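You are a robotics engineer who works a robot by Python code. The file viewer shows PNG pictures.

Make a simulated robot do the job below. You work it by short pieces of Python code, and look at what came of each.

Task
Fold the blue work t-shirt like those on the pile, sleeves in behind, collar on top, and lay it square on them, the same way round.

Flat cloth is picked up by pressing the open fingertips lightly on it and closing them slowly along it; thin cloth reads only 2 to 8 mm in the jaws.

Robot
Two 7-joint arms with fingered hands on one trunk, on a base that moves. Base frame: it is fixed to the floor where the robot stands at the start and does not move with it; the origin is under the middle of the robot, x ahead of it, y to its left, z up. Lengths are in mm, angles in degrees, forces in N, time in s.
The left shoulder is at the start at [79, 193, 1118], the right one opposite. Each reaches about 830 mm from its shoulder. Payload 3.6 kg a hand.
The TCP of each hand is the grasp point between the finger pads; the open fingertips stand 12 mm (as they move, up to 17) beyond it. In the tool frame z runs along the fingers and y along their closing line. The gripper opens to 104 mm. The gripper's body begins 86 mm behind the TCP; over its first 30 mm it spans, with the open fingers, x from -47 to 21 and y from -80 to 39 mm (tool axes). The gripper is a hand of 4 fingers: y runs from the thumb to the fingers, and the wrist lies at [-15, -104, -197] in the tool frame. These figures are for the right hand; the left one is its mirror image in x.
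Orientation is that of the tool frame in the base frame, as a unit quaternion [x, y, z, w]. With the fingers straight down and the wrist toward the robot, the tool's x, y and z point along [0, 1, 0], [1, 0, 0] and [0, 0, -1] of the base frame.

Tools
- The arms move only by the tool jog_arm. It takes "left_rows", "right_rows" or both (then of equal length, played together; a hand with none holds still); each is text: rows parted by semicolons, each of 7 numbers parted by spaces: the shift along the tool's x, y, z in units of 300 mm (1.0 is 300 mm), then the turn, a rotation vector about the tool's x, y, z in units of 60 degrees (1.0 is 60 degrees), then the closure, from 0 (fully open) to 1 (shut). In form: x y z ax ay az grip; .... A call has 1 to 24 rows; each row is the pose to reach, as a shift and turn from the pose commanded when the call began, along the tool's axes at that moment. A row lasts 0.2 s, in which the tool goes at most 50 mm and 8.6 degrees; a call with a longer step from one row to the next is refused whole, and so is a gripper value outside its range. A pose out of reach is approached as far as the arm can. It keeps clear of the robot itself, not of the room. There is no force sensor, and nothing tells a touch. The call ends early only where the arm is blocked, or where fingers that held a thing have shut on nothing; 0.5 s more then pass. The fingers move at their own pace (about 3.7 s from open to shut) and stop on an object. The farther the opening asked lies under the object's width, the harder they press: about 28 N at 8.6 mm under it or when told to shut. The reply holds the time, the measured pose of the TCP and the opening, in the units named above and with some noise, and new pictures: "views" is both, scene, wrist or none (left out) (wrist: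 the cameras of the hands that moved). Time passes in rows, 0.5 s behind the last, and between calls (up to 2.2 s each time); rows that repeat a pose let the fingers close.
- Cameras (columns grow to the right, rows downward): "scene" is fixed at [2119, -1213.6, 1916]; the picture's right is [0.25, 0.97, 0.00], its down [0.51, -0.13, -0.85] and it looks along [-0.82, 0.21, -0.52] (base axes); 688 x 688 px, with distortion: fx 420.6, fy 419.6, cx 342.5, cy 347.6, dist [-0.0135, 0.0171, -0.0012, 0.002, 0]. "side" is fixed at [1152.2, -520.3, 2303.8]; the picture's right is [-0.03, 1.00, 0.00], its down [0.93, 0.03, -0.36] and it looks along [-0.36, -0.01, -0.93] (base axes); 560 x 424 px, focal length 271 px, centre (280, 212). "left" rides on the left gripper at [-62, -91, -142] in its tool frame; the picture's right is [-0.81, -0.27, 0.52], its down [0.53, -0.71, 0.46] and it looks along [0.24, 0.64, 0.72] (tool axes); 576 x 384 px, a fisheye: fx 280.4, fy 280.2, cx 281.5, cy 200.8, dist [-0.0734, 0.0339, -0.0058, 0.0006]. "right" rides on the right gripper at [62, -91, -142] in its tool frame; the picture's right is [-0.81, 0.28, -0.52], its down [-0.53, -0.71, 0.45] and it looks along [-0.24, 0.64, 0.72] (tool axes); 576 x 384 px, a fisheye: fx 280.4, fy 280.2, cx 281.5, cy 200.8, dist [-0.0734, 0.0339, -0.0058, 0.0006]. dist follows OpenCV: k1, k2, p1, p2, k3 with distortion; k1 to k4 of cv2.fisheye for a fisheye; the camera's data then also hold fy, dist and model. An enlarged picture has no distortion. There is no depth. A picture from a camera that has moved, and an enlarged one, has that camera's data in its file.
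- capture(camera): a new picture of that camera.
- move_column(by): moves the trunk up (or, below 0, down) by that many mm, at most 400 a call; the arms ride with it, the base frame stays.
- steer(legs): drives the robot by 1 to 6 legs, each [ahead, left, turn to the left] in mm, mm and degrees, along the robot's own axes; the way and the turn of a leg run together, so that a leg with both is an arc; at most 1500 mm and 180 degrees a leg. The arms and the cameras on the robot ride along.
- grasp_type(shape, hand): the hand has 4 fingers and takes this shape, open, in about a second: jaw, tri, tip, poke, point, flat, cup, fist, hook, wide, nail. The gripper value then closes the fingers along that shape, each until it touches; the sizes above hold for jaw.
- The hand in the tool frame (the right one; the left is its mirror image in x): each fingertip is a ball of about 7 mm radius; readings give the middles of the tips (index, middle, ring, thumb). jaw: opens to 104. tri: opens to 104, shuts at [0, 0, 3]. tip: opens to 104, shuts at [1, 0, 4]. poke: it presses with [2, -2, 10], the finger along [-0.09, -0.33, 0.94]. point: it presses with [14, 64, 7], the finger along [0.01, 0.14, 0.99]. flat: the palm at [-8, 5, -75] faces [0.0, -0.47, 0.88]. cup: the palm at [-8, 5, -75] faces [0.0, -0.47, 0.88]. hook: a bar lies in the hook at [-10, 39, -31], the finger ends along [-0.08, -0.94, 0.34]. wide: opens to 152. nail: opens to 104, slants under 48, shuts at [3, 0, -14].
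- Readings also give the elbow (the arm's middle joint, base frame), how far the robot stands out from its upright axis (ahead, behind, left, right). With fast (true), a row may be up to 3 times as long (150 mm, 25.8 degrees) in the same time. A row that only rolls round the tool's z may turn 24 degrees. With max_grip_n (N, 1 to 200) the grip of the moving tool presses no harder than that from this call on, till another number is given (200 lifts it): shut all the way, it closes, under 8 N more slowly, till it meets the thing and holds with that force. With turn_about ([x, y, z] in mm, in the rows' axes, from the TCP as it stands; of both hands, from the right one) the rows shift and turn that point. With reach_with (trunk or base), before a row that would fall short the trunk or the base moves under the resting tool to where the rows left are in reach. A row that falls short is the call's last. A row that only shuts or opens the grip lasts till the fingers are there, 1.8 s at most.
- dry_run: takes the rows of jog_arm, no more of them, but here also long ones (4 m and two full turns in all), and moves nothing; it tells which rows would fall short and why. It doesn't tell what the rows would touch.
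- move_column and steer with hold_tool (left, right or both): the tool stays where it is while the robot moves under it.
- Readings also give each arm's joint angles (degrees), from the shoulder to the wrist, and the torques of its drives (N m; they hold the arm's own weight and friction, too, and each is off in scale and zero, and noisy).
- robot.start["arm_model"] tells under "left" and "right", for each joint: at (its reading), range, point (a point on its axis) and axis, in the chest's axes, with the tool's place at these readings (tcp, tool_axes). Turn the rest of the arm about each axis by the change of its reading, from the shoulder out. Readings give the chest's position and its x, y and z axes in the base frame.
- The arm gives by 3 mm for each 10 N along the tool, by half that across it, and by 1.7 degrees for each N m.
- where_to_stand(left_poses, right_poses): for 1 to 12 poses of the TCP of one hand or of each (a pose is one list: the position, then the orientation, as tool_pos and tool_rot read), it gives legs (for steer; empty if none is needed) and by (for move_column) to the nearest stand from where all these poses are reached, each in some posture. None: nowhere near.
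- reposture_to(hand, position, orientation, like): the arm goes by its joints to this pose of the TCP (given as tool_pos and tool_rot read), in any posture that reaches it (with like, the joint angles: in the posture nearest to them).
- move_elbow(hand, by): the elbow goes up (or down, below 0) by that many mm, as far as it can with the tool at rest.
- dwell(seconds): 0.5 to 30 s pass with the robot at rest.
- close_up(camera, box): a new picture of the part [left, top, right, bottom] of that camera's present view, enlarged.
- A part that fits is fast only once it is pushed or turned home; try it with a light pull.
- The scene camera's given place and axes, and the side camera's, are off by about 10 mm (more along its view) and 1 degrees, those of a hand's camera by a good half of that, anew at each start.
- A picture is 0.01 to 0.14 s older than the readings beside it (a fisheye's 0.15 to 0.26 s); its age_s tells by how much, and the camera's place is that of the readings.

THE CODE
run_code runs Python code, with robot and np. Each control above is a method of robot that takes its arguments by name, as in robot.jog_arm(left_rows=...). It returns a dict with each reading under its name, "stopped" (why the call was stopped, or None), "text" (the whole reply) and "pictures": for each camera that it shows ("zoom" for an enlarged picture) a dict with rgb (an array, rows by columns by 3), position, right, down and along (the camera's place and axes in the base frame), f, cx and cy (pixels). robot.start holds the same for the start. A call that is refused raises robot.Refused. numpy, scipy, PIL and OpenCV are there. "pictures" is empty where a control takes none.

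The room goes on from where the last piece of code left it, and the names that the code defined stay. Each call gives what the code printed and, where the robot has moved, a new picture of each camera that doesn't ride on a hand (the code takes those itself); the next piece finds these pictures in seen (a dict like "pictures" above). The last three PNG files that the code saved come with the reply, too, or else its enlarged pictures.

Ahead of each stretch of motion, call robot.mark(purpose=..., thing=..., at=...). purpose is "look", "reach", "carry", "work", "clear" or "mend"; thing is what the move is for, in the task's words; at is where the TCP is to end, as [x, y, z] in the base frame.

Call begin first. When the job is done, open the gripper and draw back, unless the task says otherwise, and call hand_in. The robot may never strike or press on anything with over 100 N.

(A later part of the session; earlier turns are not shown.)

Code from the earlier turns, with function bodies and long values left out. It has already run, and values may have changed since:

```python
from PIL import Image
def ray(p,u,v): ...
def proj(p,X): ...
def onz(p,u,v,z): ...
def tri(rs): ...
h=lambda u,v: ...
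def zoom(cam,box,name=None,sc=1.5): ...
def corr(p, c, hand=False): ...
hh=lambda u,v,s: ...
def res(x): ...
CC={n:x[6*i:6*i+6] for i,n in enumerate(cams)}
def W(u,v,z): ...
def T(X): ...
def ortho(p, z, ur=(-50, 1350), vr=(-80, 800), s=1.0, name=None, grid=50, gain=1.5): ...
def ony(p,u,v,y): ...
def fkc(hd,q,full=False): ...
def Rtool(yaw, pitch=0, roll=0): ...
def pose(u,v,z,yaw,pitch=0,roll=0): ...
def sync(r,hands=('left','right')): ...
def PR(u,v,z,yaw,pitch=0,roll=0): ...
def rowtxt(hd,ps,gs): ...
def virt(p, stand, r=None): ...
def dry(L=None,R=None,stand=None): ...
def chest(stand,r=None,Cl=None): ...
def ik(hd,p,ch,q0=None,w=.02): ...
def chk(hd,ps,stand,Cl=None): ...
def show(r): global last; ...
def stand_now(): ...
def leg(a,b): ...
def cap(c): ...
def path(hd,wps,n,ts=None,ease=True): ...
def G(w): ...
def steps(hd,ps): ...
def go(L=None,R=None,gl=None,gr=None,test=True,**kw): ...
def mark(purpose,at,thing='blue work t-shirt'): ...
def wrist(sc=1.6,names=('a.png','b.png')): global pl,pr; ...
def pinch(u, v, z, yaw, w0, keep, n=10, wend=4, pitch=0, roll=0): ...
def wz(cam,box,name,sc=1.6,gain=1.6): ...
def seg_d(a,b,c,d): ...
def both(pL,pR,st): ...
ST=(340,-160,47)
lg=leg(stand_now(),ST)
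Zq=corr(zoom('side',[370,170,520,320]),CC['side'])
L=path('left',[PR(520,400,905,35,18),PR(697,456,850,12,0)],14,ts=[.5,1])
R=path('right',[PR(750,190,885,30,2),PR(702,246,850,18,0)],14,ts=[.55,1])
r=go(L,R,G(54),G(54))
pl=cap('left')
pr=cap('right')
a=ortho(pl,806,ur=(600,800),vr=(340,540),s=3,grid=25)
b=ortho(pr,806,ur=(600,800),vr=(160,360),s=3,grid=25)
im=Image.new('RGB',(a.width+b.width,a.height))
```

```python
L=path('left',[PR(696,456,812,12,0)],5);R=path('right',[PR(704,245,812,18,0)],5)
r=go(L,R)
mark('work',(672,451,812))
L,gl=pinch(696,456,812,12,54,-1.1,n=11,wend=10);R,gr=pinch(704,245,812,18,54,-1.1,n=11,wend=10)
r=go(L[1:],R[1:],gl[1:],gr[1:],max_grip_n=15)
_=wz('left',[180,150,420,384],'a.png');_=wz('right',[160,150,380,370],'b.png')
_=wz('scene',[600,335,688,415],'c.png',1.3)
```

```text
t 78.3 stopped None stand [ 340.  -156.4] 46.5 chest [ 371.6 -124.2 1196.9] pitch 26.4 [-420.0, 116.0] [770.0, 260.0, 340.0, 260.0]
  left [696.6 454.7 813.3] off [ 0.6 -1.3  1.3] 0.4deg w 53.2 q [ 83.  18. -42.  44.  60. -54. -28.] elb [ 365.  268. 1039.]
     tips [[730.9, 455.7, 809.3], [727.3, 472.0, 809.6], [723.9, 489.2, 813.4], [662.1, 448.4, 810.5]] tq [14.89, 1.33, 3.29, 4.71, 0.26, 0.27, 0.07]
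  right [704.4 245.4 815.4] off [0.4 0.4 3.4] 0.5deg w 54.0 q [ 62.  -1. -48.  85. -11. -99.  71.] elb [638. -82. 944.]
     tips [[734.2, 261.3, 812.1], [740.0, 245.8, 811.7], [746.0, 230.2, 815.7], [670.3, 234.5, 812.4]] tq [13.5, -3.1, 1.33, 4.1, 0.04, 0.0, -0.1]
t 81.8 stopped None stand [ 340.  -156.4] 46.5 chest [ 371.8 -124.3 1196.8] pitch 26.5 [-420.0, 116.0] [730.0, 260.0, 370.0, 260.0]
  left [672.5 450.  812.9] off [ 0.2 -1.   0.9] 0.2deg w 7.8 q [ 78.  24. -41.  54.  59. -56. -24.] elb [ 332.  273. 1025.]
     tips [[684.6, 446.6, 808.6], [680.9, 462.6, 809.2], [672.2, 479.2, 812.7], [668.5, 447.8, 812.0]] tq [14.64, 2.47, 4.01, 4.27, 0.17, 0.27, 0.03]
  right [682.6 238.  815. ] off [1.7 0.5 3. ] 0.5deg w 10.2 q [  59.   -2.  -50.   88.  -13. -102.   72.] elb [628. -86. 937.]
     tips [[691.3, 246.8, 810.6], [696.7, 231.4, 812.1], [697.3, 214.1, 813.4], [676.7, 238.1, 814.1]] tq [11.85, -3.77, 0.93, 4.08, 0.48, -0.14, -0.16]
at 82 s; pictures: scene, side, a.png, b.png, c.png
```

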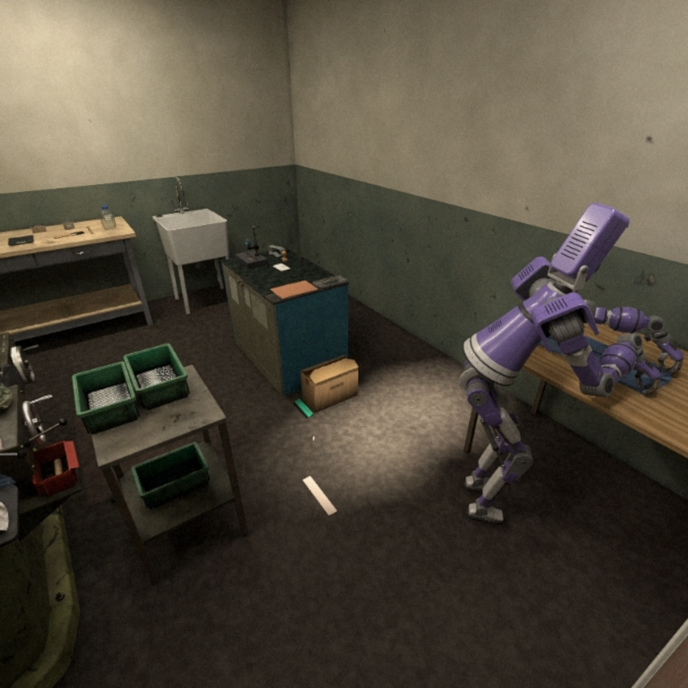

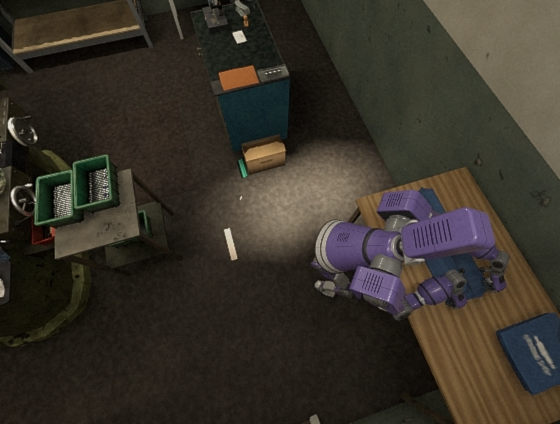

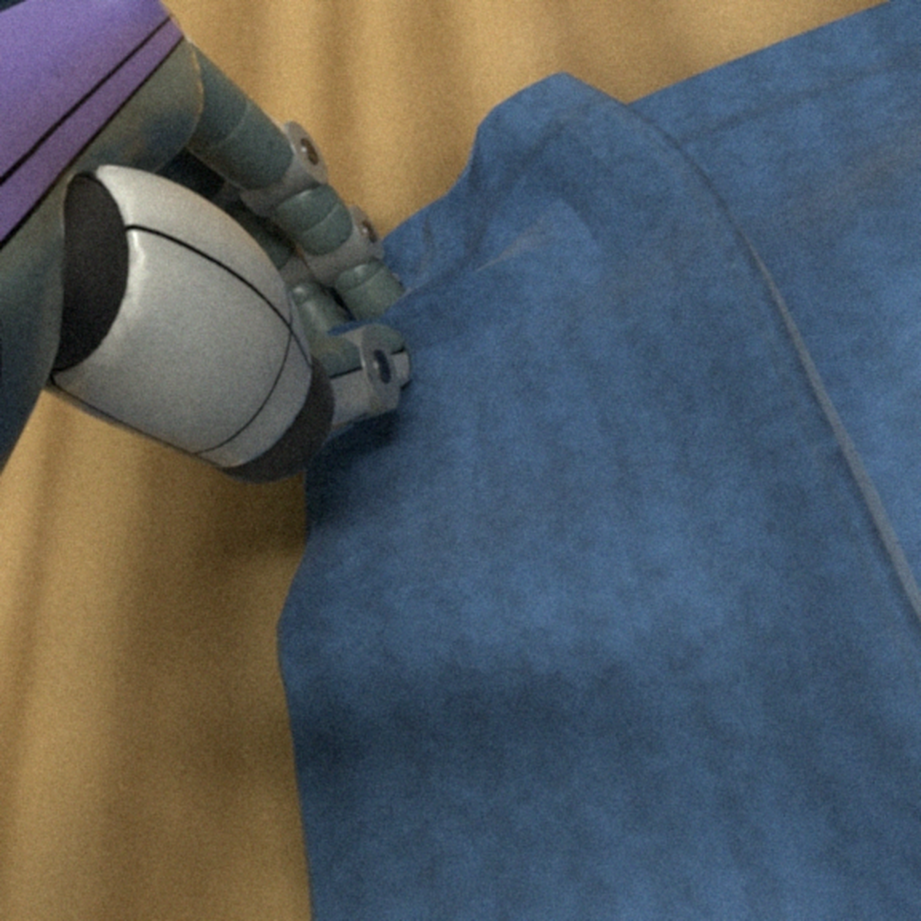

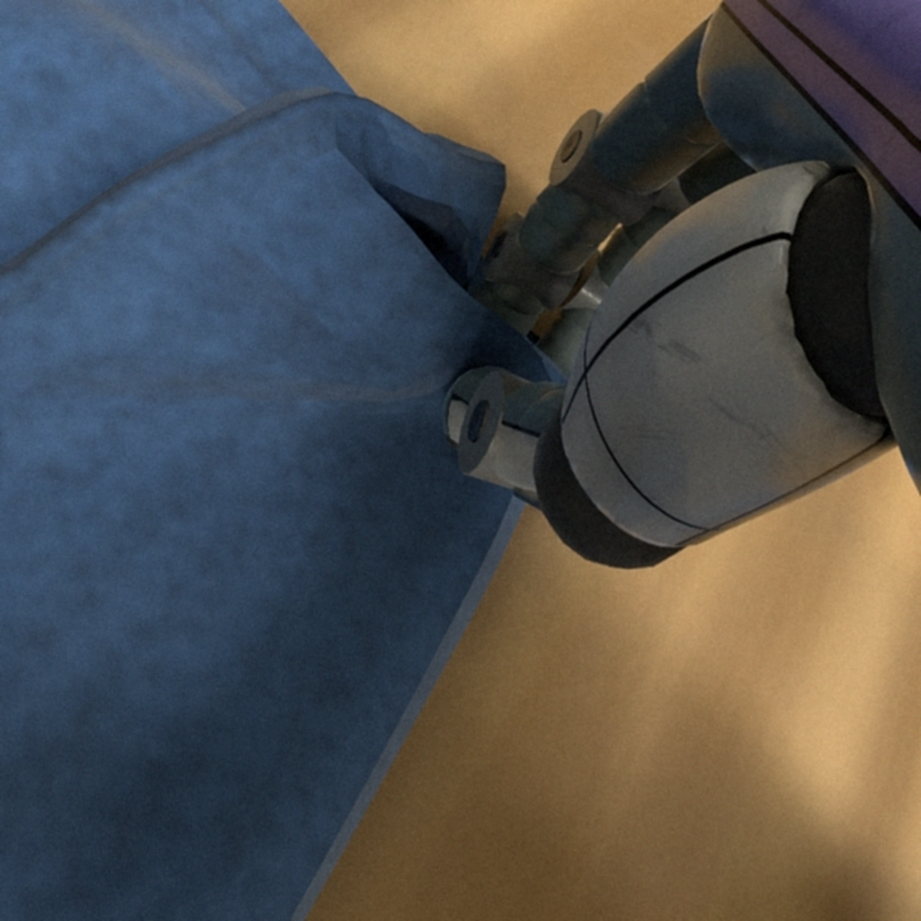

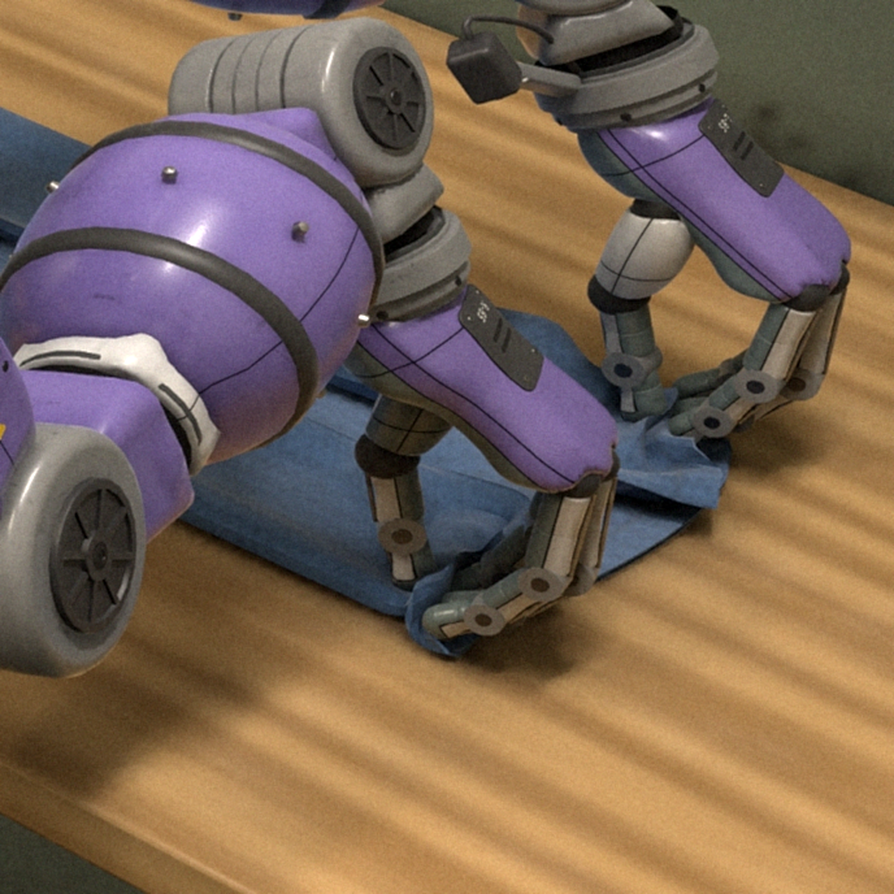

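```python
mark('work',(735,451,1050))
L=path('left',[PR(682,452,890,14,8)],6);R=path('right',[PR(691,237,890,24,8)],6)
r=go(L,R)
wrist(1.8)
_=wz('scene',[580,315,688,415],'c.png',1.3)
```

```text
t 83.5 stopped None stand [ 340.  -156.5] 46.5 chest [ 371.8 -123.7 1196.6] pitch 26.5 [-420.0, 116.0] [730.0, 260.0, 400.0, 260.0]
  left [682.1 451.5 890.4] off [ 0.1 -0.5  0.4] 0.2deg w 7.8 q [ 78.  29. -38.  69.  58. -58. -16.] elb [ 308.  285. 1030.]
     tips [[694.3, 449.4, 887.8], [689.8, 464.6, 888.1], [680.3, 479.6, 891.2], [678.4, 449.2, 889.2]] tq [16.14, 2.19, 5.43, 4.68, 0.32, 0.8, -0.01]
  right [691.2 236.5 890.3] off [ 0.2 -0.5  0.3] 0.2deg w 3.0 q [  64.    1.  -52.  100.  -14. -108.   66.] elb [654. -82. 951.]
     tips [[699.9, 245.9, 887.2], [703.6, 230.2, 887.7], [705.2, 212.6, 890.6], [685.3, 236.2, 887.9]] tq [18.46, -3.7, 2.67, 4.87, -0.98, 0.29, -0.11]
at 84 s; pictures: scene, side, a.png, b.png, c.png
```

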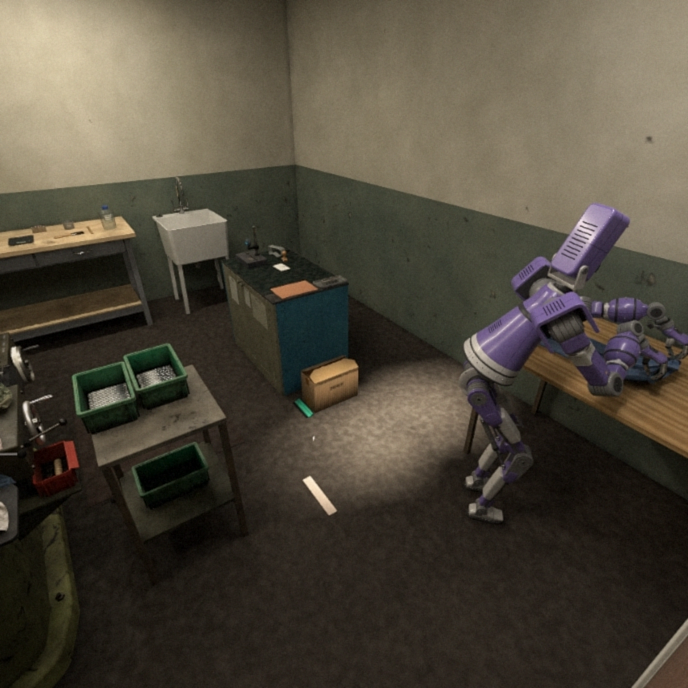

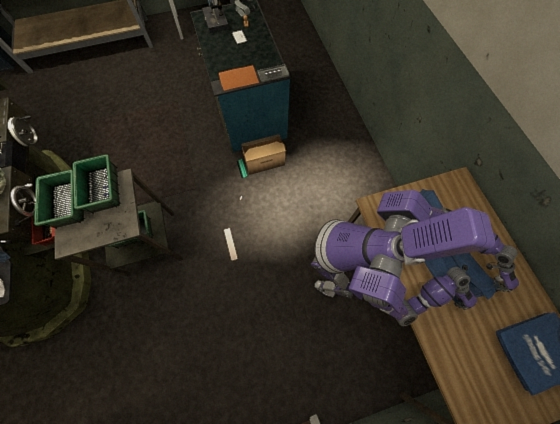

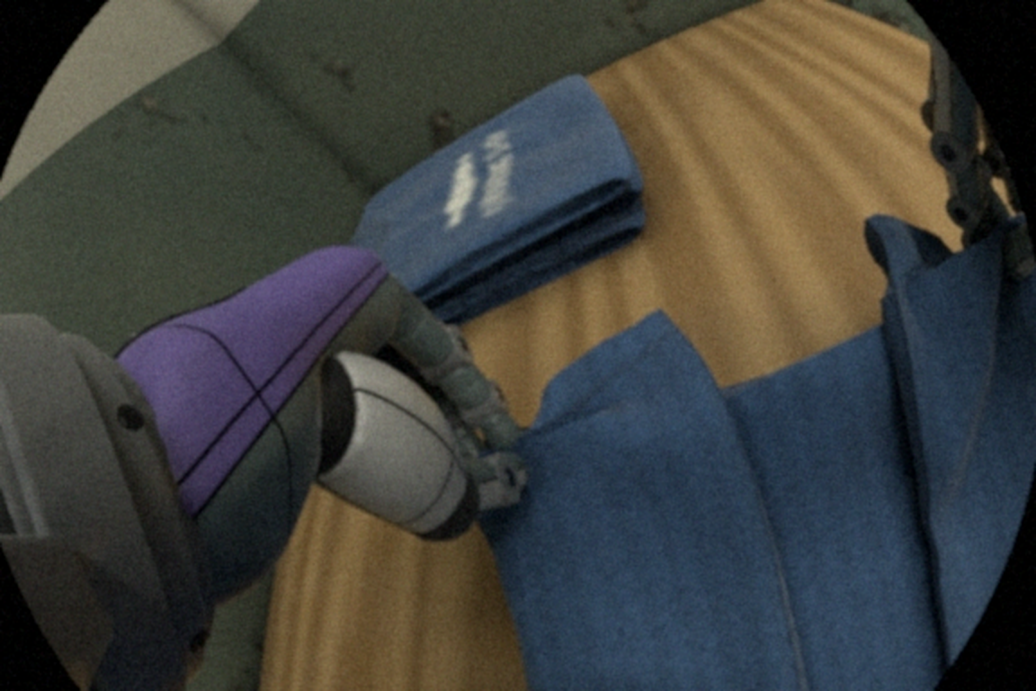

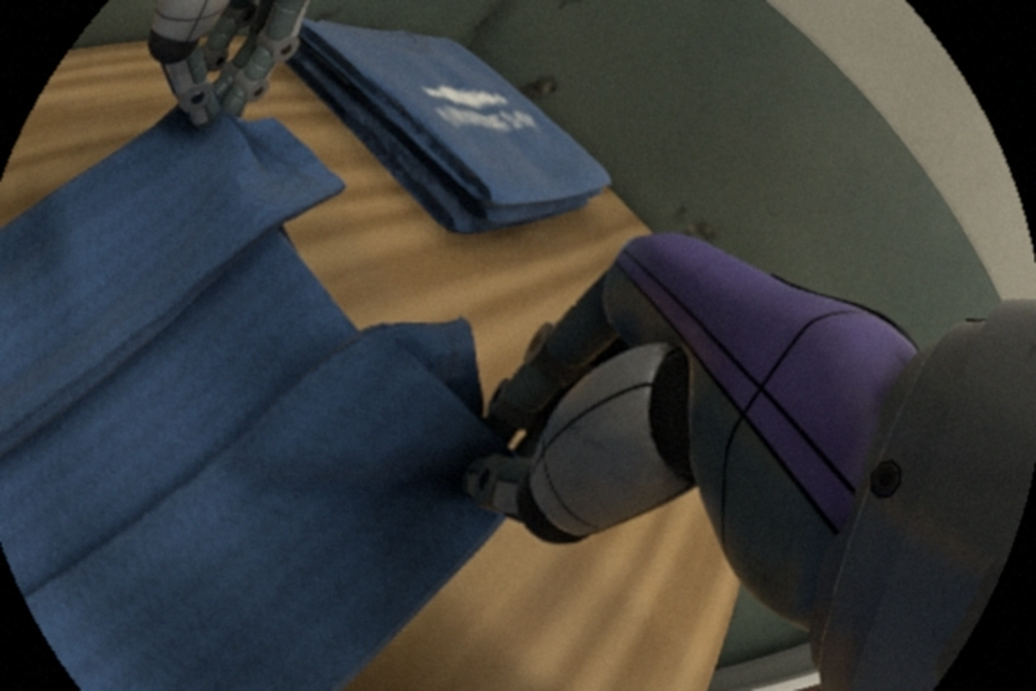

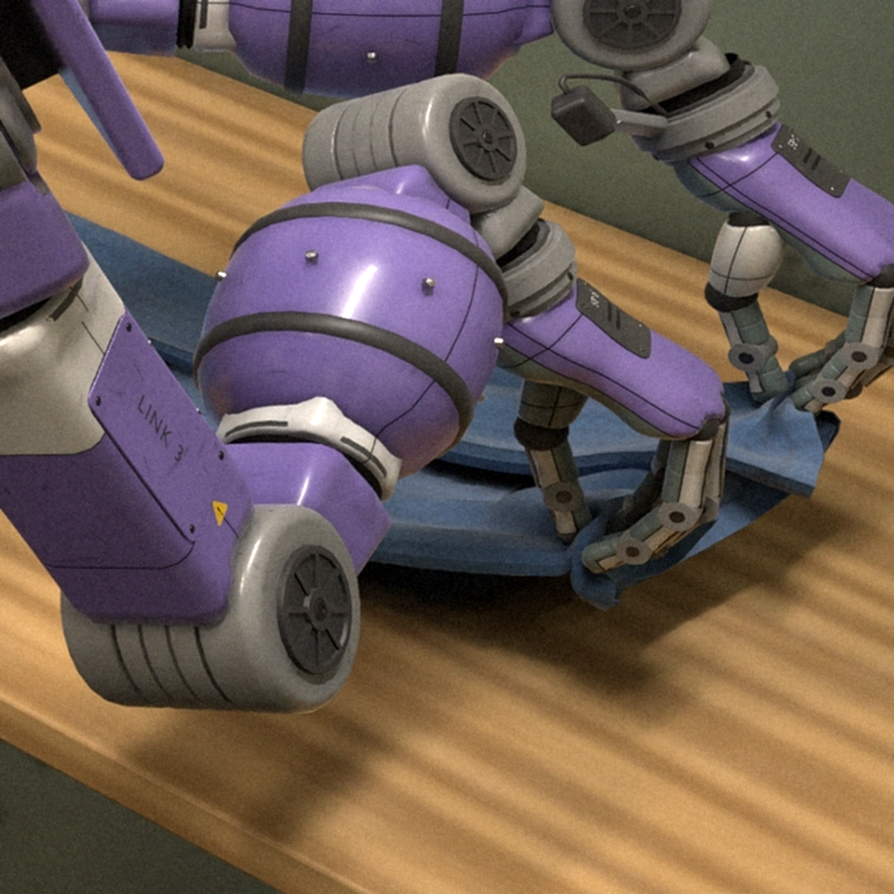

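```python
L=path('left',[PR(735,455,1050,22,25)],12);R=path('right',[PR(744,234,1050,42,27)],12)
r=go(L,R)
Zq=corr(zoom('side',[370,170,520,320]),CC['side'])
ortho(Zq,806,ur=(0,800),vr=(150,650),s=1.6,name='c.png',grid=25)
_=wz('scene',[540,285,688,415],'b.png',1.3)
_=wz('right',[0,0,384,384],'a.png',1.5)
```

```text
t 87.2 stopped None stand [ 340.  -156.4] 46.5 chest [ 371.9 -123.8 1197.2] pitch 26.4 [-420.0, 116.0] [760.0, 260.0, 400.0, 310.0]
  left [ 735.1  454.3 1049.5] off [ 0.1 -0.7 -0.5] 0.4deg w 7.8 q [ 85.  27. -34.  80.  48. -57.   3.] elb [ 324.  296. 1063.]
     tips [[747.8, 454.0, 1050.2], [741.2, 468.3, 1050.3], [729.1, 481.7, 1051.7], [732.2, 452.3, 1048.2]] tq [16.59, 1.47, 5.72, 4.7, -0.02, 1.03, 0.04]
  right [ 744.4  234.2 1049.7] off [ 0.4  0.2 -0.3] 0.2deg w 2.5 q [  75.   13.  -47.  119.   -6. -102.   50.] elb [ 728.  -98. 1000.]
     tips [[749.1, 246.4, 1050.5], [759.2, 231.8, 1049.9], [764.9, 215.5, 1050.9], [739.0, 233.2, 1044.9]] tq [18.47, -1.06, 3.86, 3.95, -0.94, 0.85, -0.08]
at 87 s; pictures: scene, side, c.png, b.png, a.png
```

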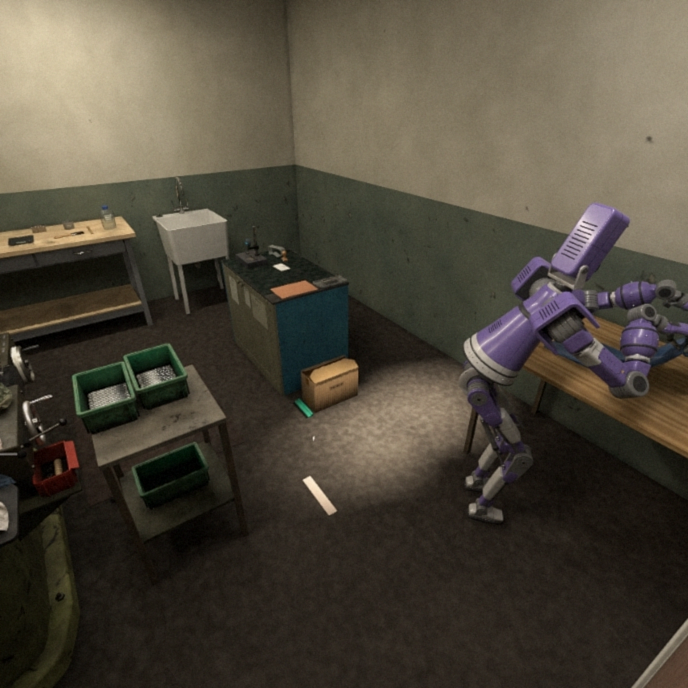

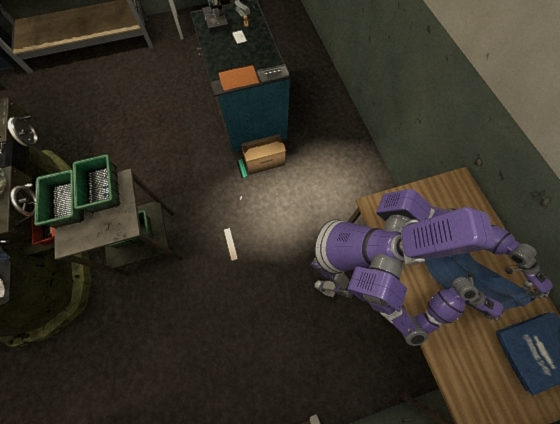

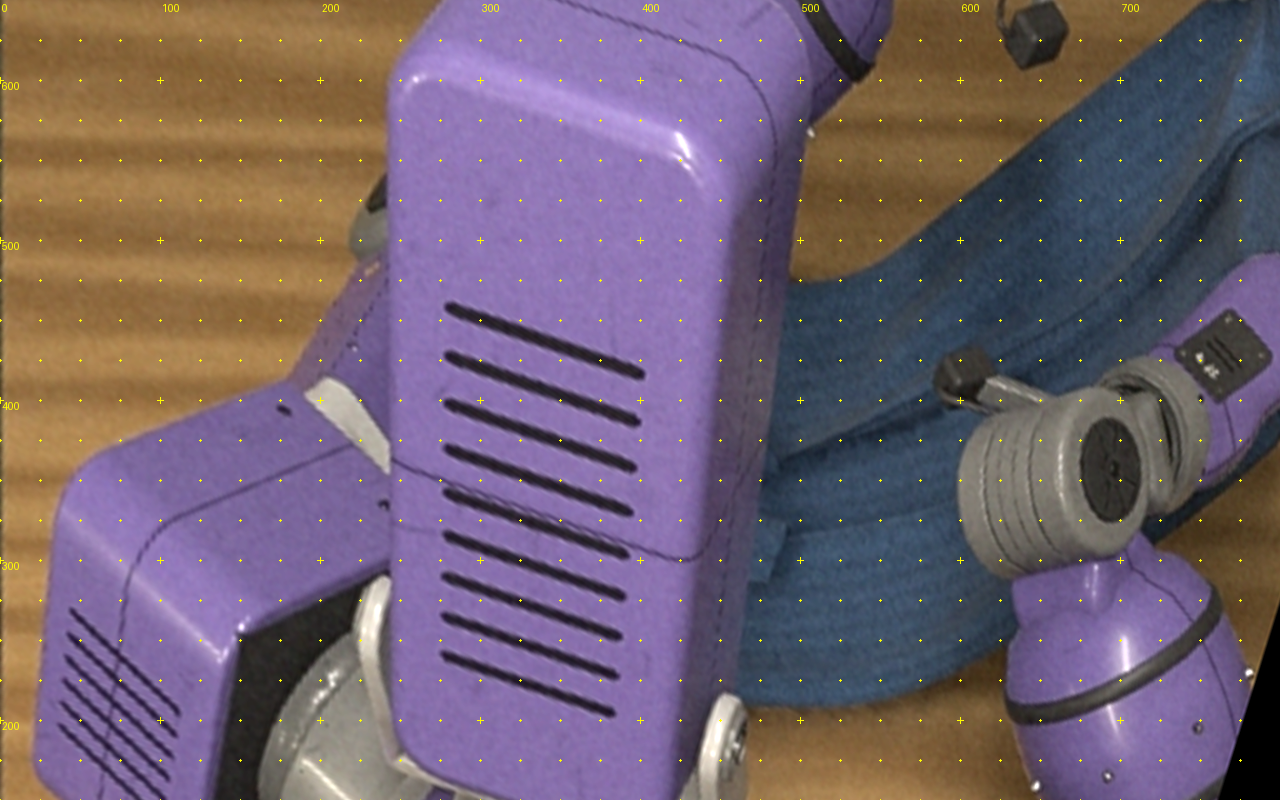

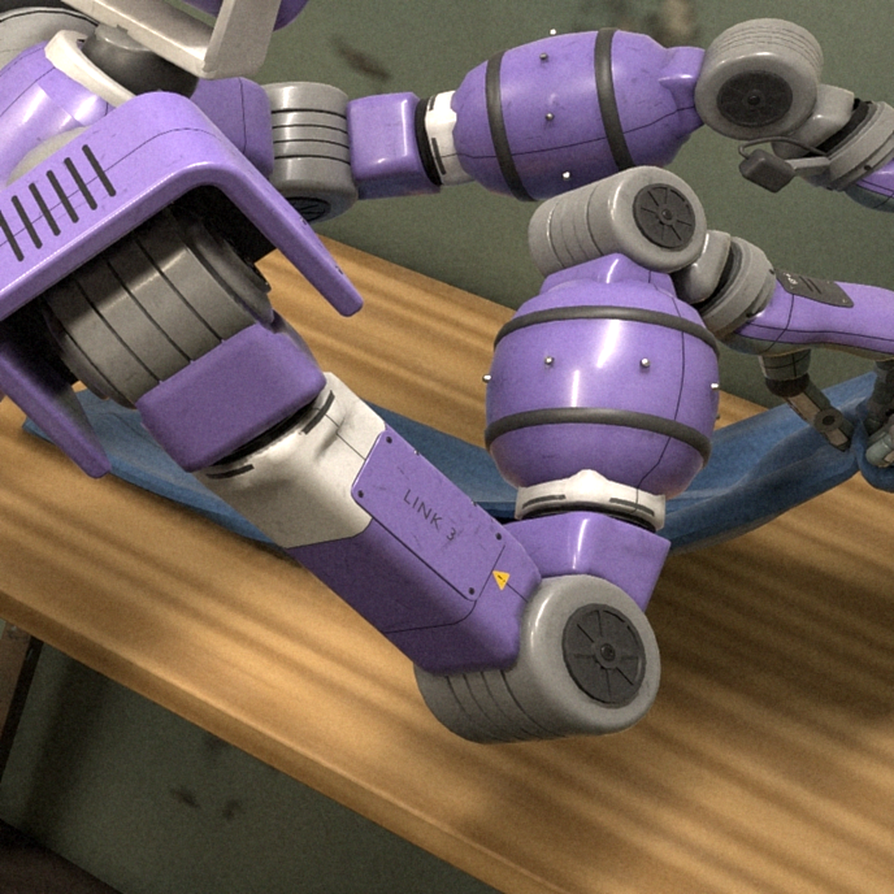

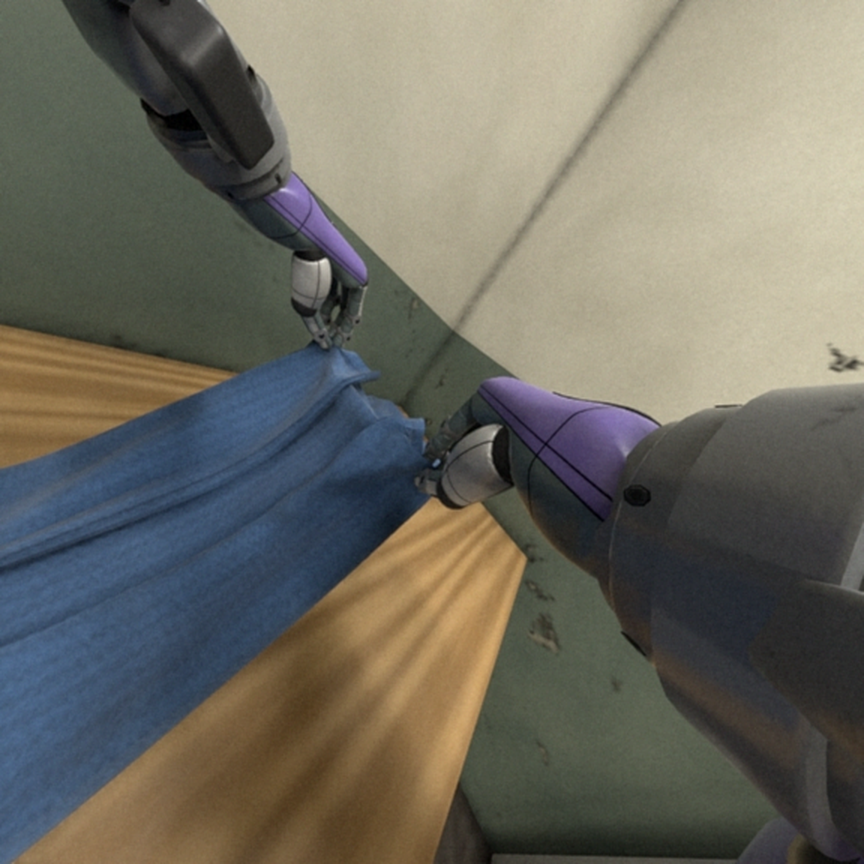

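```python
mark('work',(560,455,1050))
s=stand_now();lg=leg(s,(s[0]-175,s[1],s[2]));print(lg)
r=robot.steer(legs=[lg]);sync(r);show(r)
Zq=corr(zoom('side',[370,170,520,320]),CC['side'])
ortho(Zq,806,ur=(0,800),vr=(150,650),s=1.6,name='c.png',grid=25)
Zb=wz('scene',[540,285,688,415],'b.png',1.3)
```

```text
[-120.37340020014945, 127.02458236205565, 0.0]
t 92.5 stopped stopped in leg 1: the robot was blocked (the scanner: something stands in the base's way); the commanded pose is now the measured one stand [ 239.4 -159.4] 46.6 chest [ 274.  -124.4 1197.2] pitch 26.4 [-421.0, 116.0] [760.0, 260.0, 400.0, 310.0]
  left [ 637.3  453.7 1049.7] off [0. 0. 0.] 0.0deg w 7.8 q [ 85.  28. -34.  80.  48. -57.   3.] elb [ 227.  296. 1062.]
     tips [[650.0, 453.3, 1050.4], [643.4, 467.7, 1050.5], [631.4, 481.1, 1051.9], [634.4, 451.6, 1048.4]] tq [16.19, 1.74, 5.77, 4.54, -0.01, 0.95, 0.02]
  right [ 646.5  233.4 1049.6] off [0. 0. 0.] 0.0deg w 2.5 q [  75.   13.  -47.  119.   -6. -102.   50.] elb [631. -98. 999.]
     tips [[651.3, 245.7, 1050.4], [661.3, 231.1, 1049.8], [667.1, 214.8, 1050.8], [641.1, 232.5, 1044.8]] tq [19.04, -1.64, 3.72, 3.65, -0.89, 0.85, -0.1]
at 93 s; pictures: scene, side, c.png, b.png
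```

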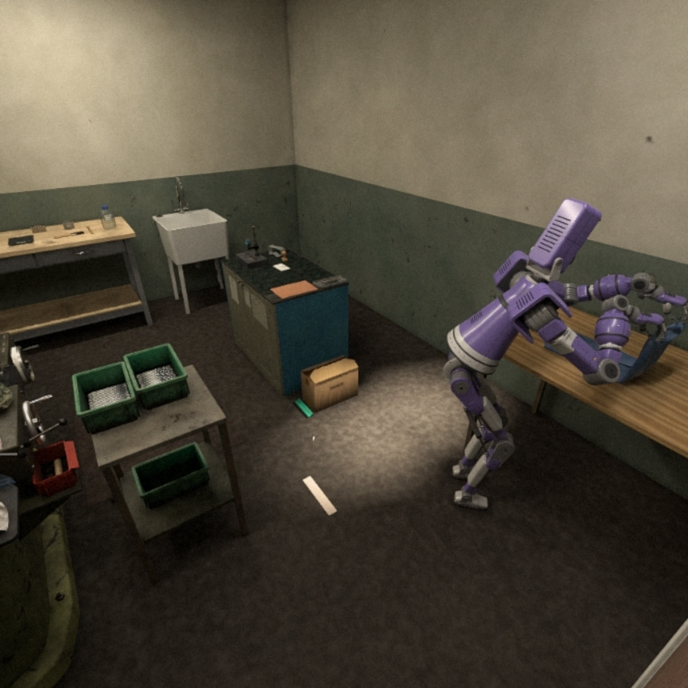

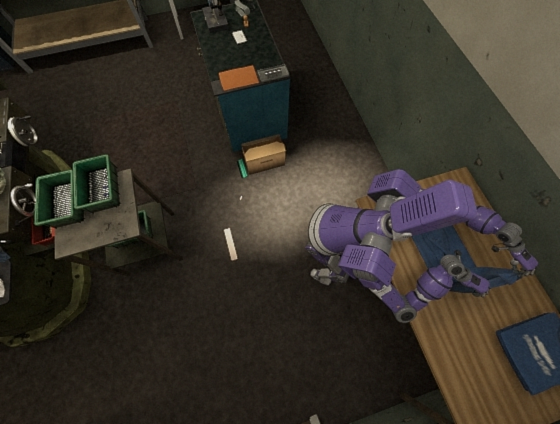

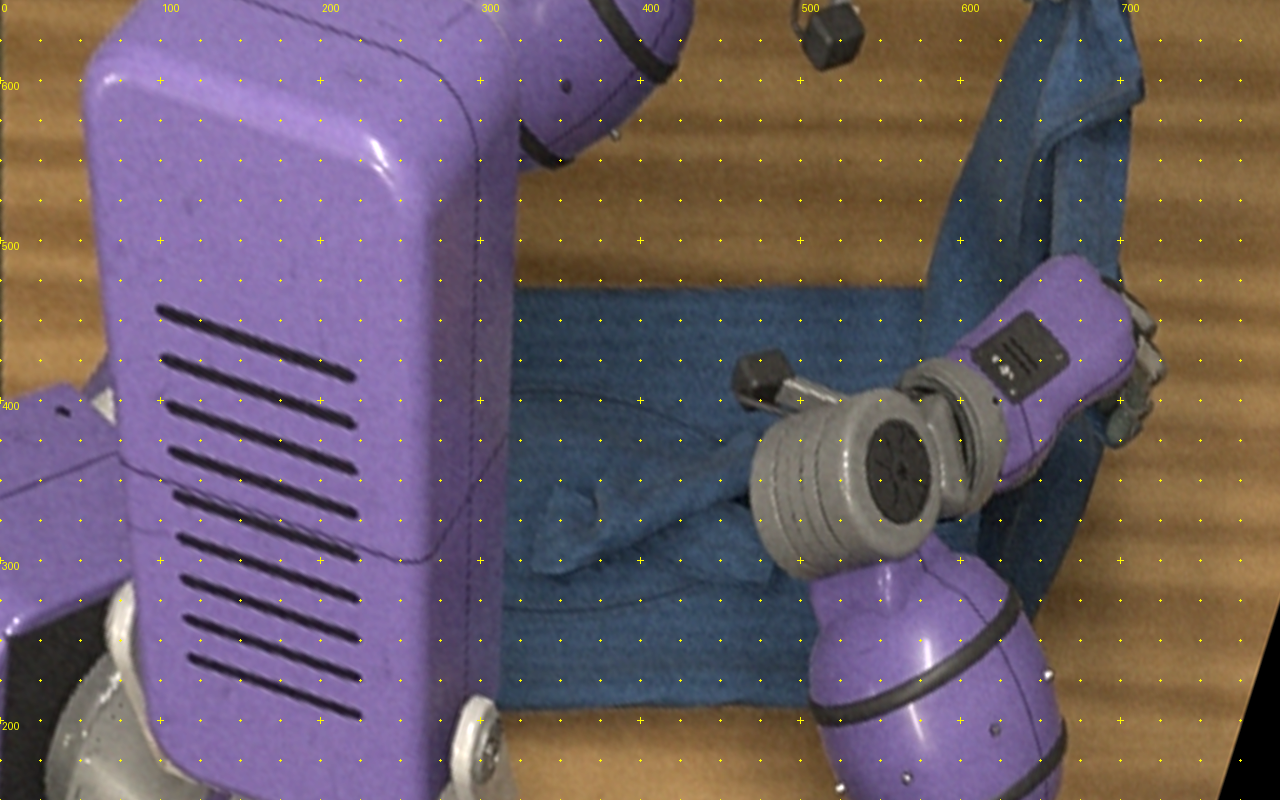

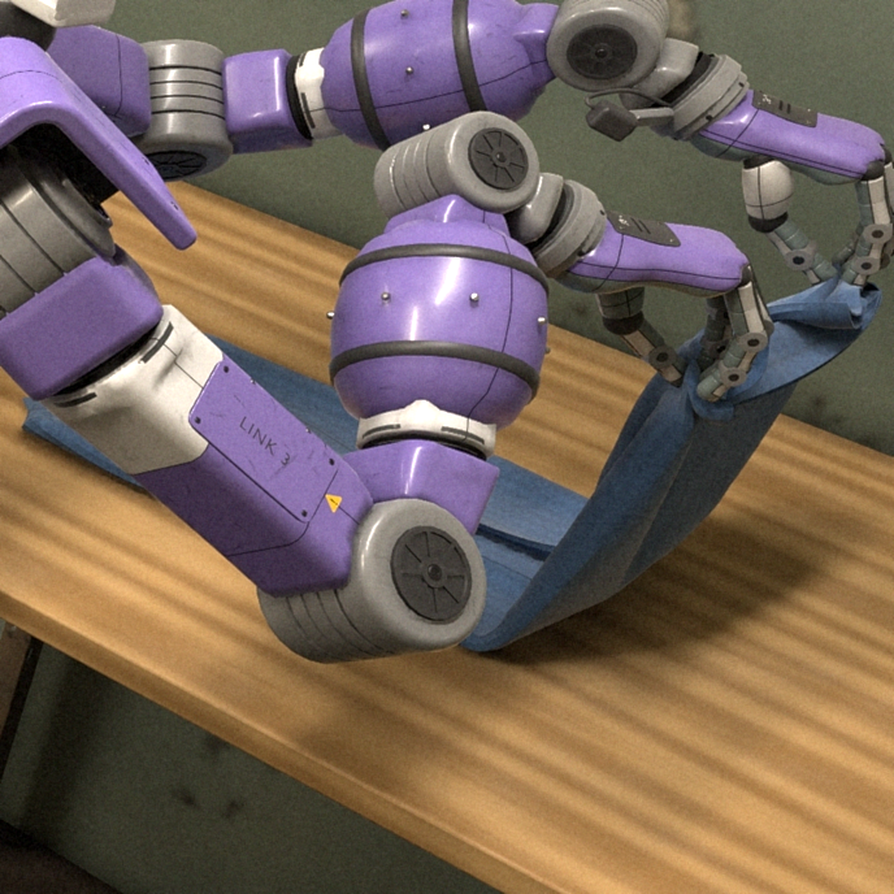

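```python
print('near shoulder',T(onz(Zb,*hh(24,428,1.3),804)),'crease',T(onz(Zb,*hh(490,649,1.3),803)))
ts=[.25,.5,.75,1]
L=path('left',[PR(545,453,1050,28,20),PR(440,451,1005,38,14),PR(360,450,935,45,8),PR(312,449,865,48,5)],20,ts=ts)
R=path('right',[PR(552,232,1050,55,22),PR(445,231,1005,70,15),PR(364,230,935,82,9),PR(315,229,865,88,5)],20,ts=ts)
print(steps('left',L),steps('right',R))
print(dry(L,R))
for i in(4,9,14,19):print(both(L[i],R[i],stand_now()))
```

```text
near shoulder [235.3 211.2 804. ] crease [607.  217.8 803. ]
(np.float64(30.854167776192874), np.float64(3.1335379492681112)) (np.float64(31.2924536595946), np.float64(4.302368117044033))
every row is in reach
left fingertips at the last pose, as now bent (base frame): [[627.0, 461.0, 862.0], [612.0, 467.0, 862.0], [595.0, 468.0, 865.0], [618.0, 449.0, 864.0]]
right fingertips at the last pose, as now bent (base frame): [[684.0, 255.0, 860.0], [702.0, 258.0, 861.0], [719.0, 257.0, 865.0], [692.0, 240.0, 862.0]]
l e0 [75, 26, -16, 93, 40, -74, 1] el[208, 277, 1020] | r e0 [67, 1, -42, 124, -9, -106, 36] el[568, -73, 966] gap 214
l e0 [58, 39, -7, 111, 40, -81, 12] el[109, 265, 995] | r e0 [60, -7, -51, 125, -5, -107, 31] el[510, -67, 943] gap 207
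l e0 [37, 44, 4, 115, 39, -78, 14] el[36, 220, 973] | r e0 [51, -9, -61, 118, -3, -97, 28] el[468, -92, 917] gap 206
l e0 [27, 42, 8, 113, 38, -71, 11] el[13, 189, 960] | r e0 [45, -9, -64, 111, -5, -89, 26] el[445, -111, 905] gap 206
at 93 s; pictures: scene, side
```

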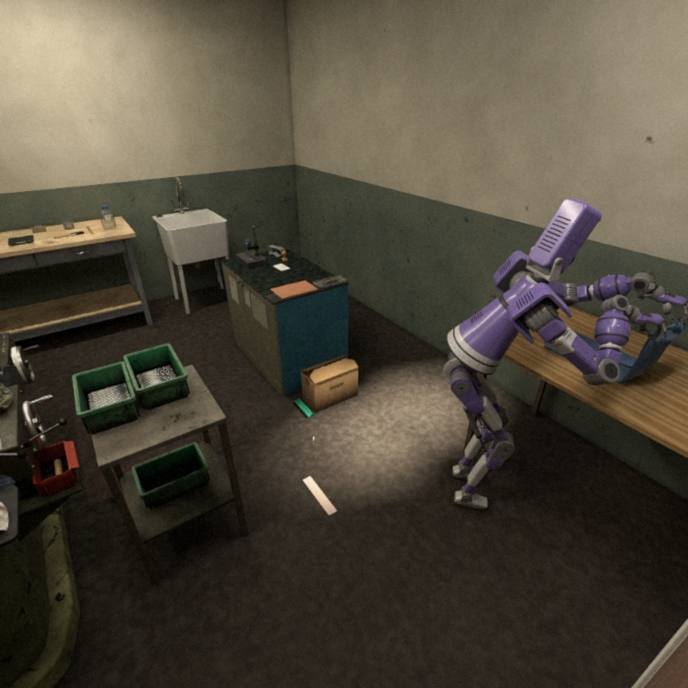

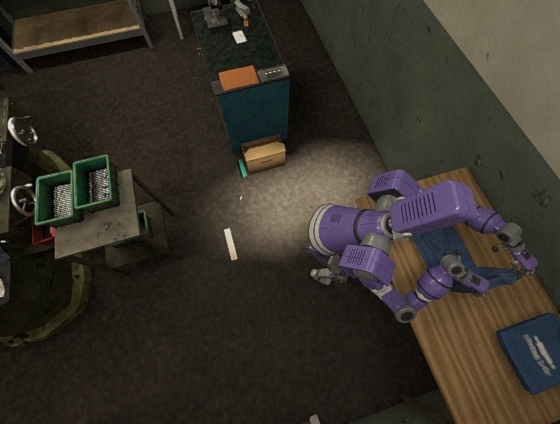

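```python
mark('work',(302,446,865))
ts=[.2,.4,.62,.82,1]
L=path('left',[PR(560,451,1078,27,27),PR(470,448,1058,35,22),PR(385,447,1003,43,15),PR(328,446,930,47,8),PR(302,446,865,48,5)],22,ts=ts)
R=path('right',[PR(567,231,1078,53,29),PR(475,228,1058,67,24),PR(388,227,1003,79,17),PR(330,226,930,86,9),PR(304,226,865,88,5)],22,ts=ts)
r=go(L,R)
wrist(1.8)
Zq=corr(zoom('side',[370,170,520,320]),CC['side'])
ortho(Zq,812,ur=(0,800),vr=(150,650),s=1.6,name='c.png',grid=25)
```

```text
t 97.4 stopped None stand [ 239.4 -159.4] 46.6 chest [ 274.1 -124.5 1197. ] pitch 26.5 [-421.0, 116.0] [530.0, 260.0, 560.0, 260.0]
  left [302.5 445.1 865. ] off [ 0.5 -0.9  0. ] 0.3deg w 7.5 q [ 24.  68.  -8. 114.  44. -52.  34.] elb [ -49.  234. 1067.]
     tips [[313.8, 450.0, 861.8], [301.6, 460.1, 862.1], [285.4, 467.4, 865.4], [300.6, 441.8, 865.0]] tq [7.23, 10.57, 7.55, 3.22, -0.39, 0.56, 0.08]
  right [303.7 225.3 864.3] off [-0.3 -0.7 -0.7] 0.1deg w 2.5 q [ 78.  -3. -89. 111.  15. -86.  63.] elb [561. -38. 993.]
     tips [[298.1, 236.7, 860.7], [314.2, 232.0, 861.2], [331.4, 227.5, 864.4], [299.8, 220.5, 861.7]] tq [13.25, -3.81, 4.65, 4.62, -0.67, 0.56, -0.1]
at 98 s; pictures: scene, side, a.png, b.png, c.png
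```

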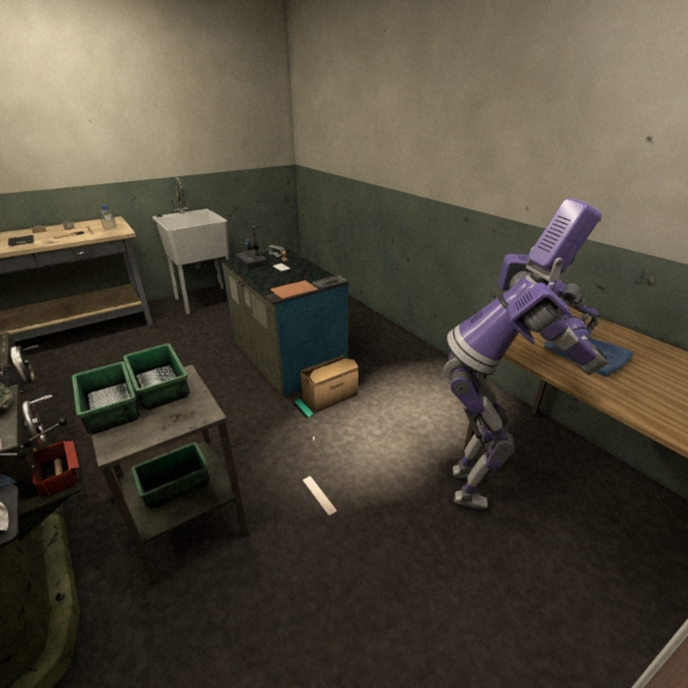

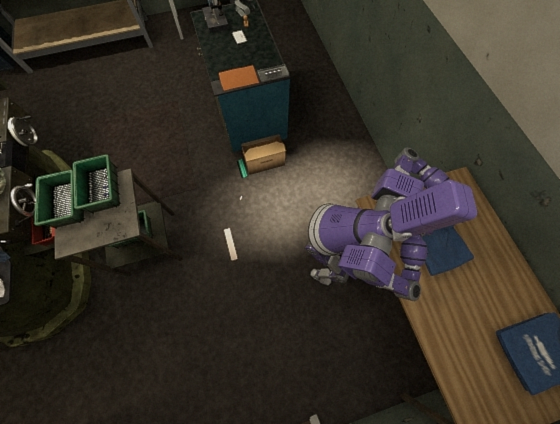

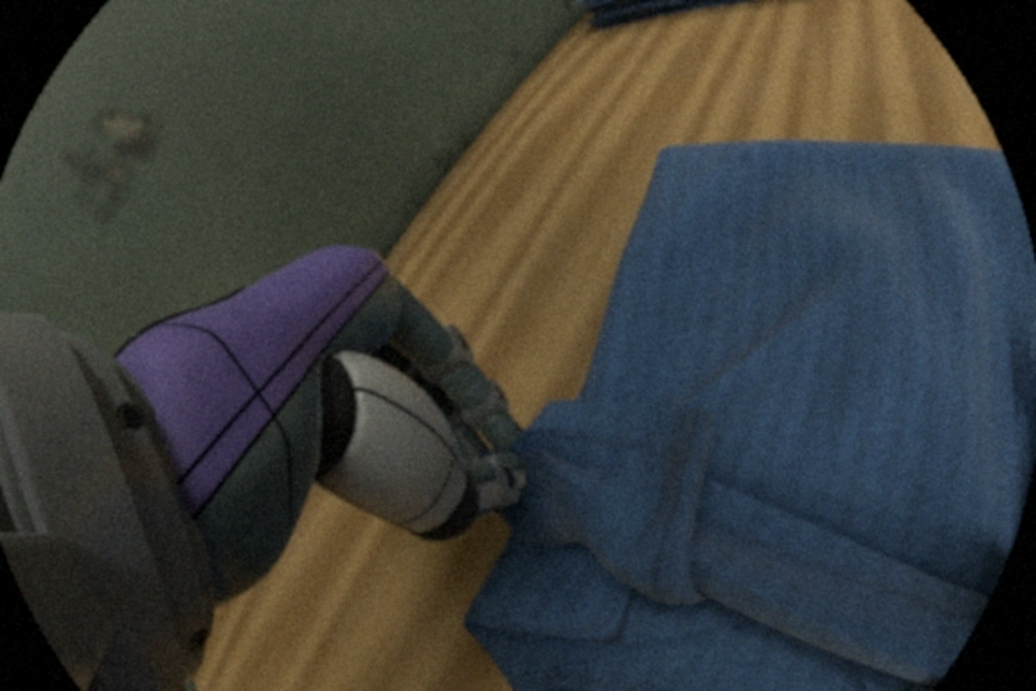

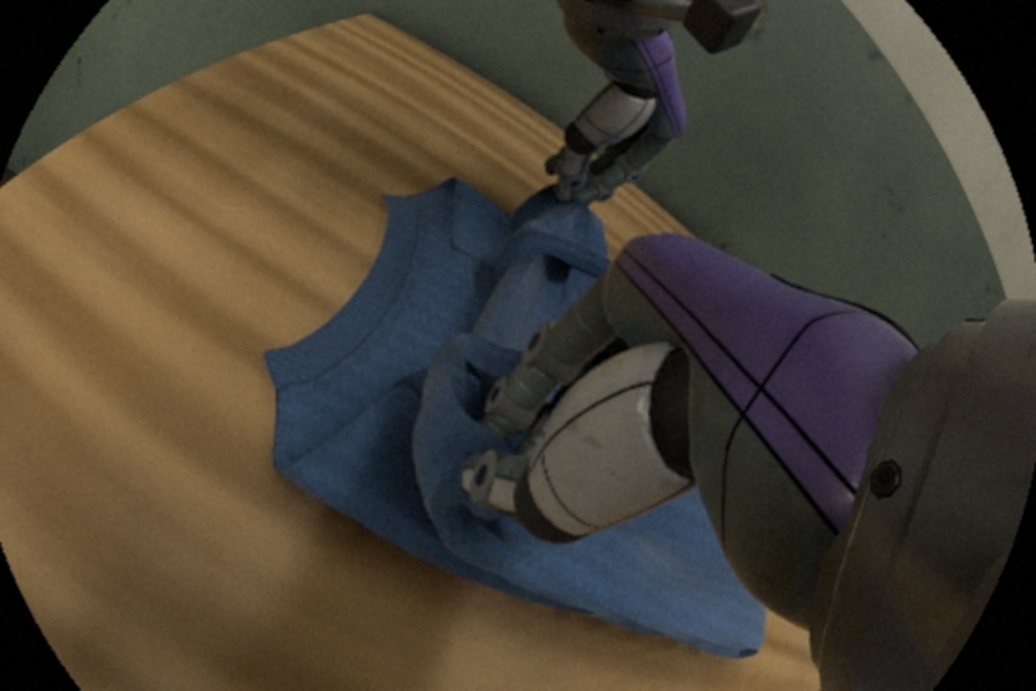

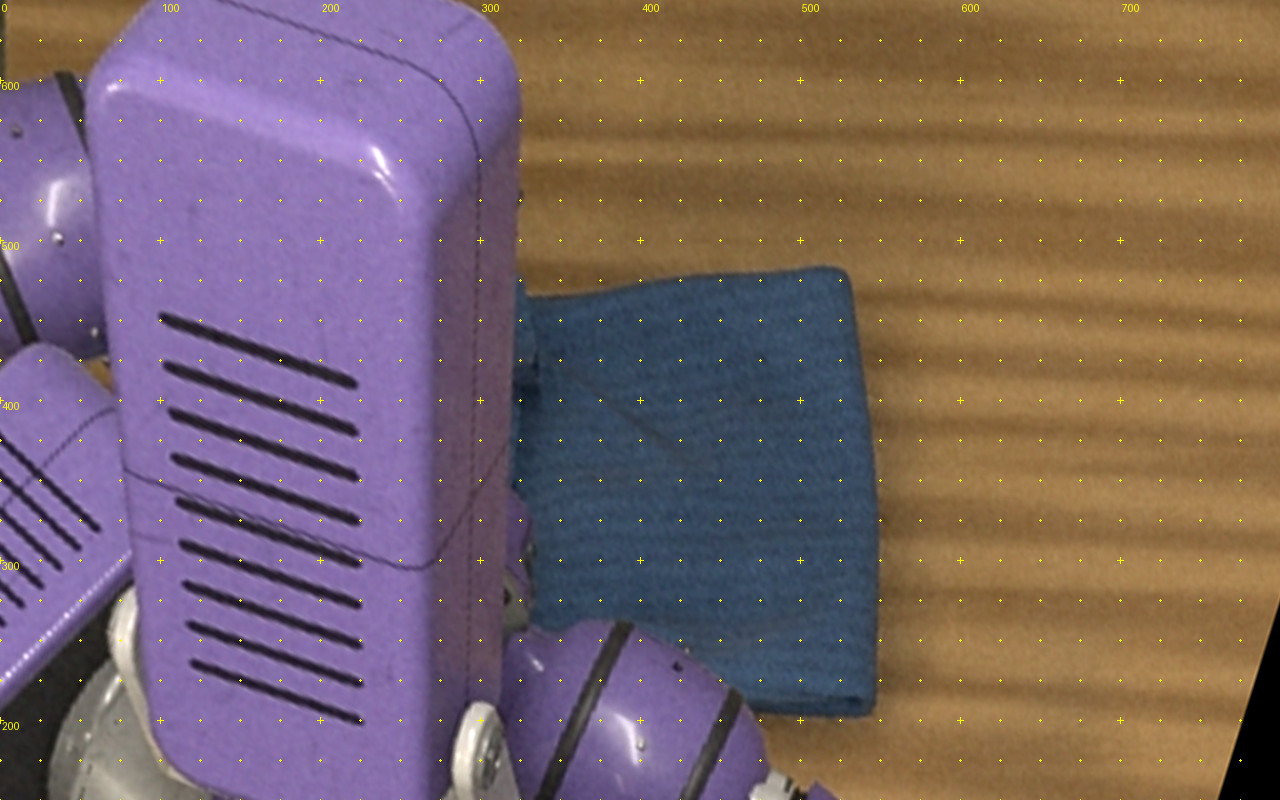

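```python
for n_,p,uv in[('nearSh',pr,(274,468)),('farSh',pr,(455,179)),('colN',pr,(265,353)),('colF',pr,(384,196)),('farSh l',pl,(467,622))]:
    print(n_,T(onz(p,*hh(*uv,1.8),805)))
Zb=wz('scene',[535,305,655,395],'b.png',1.5)
a=ortho(pr,806,ur=(150,600),vr=(150,550),s=2.2,name='a.png',grid=25)
```

```text
nearSh [235.6 207.5 805. ]
farSh [236.  475.8 805. ]
colN [206.  253.4 805. ]
colF [203.3 404.4 805. ]
farSh l [231.2 468.  805. ]
at 98 s; pictures: b.png, a.png
```

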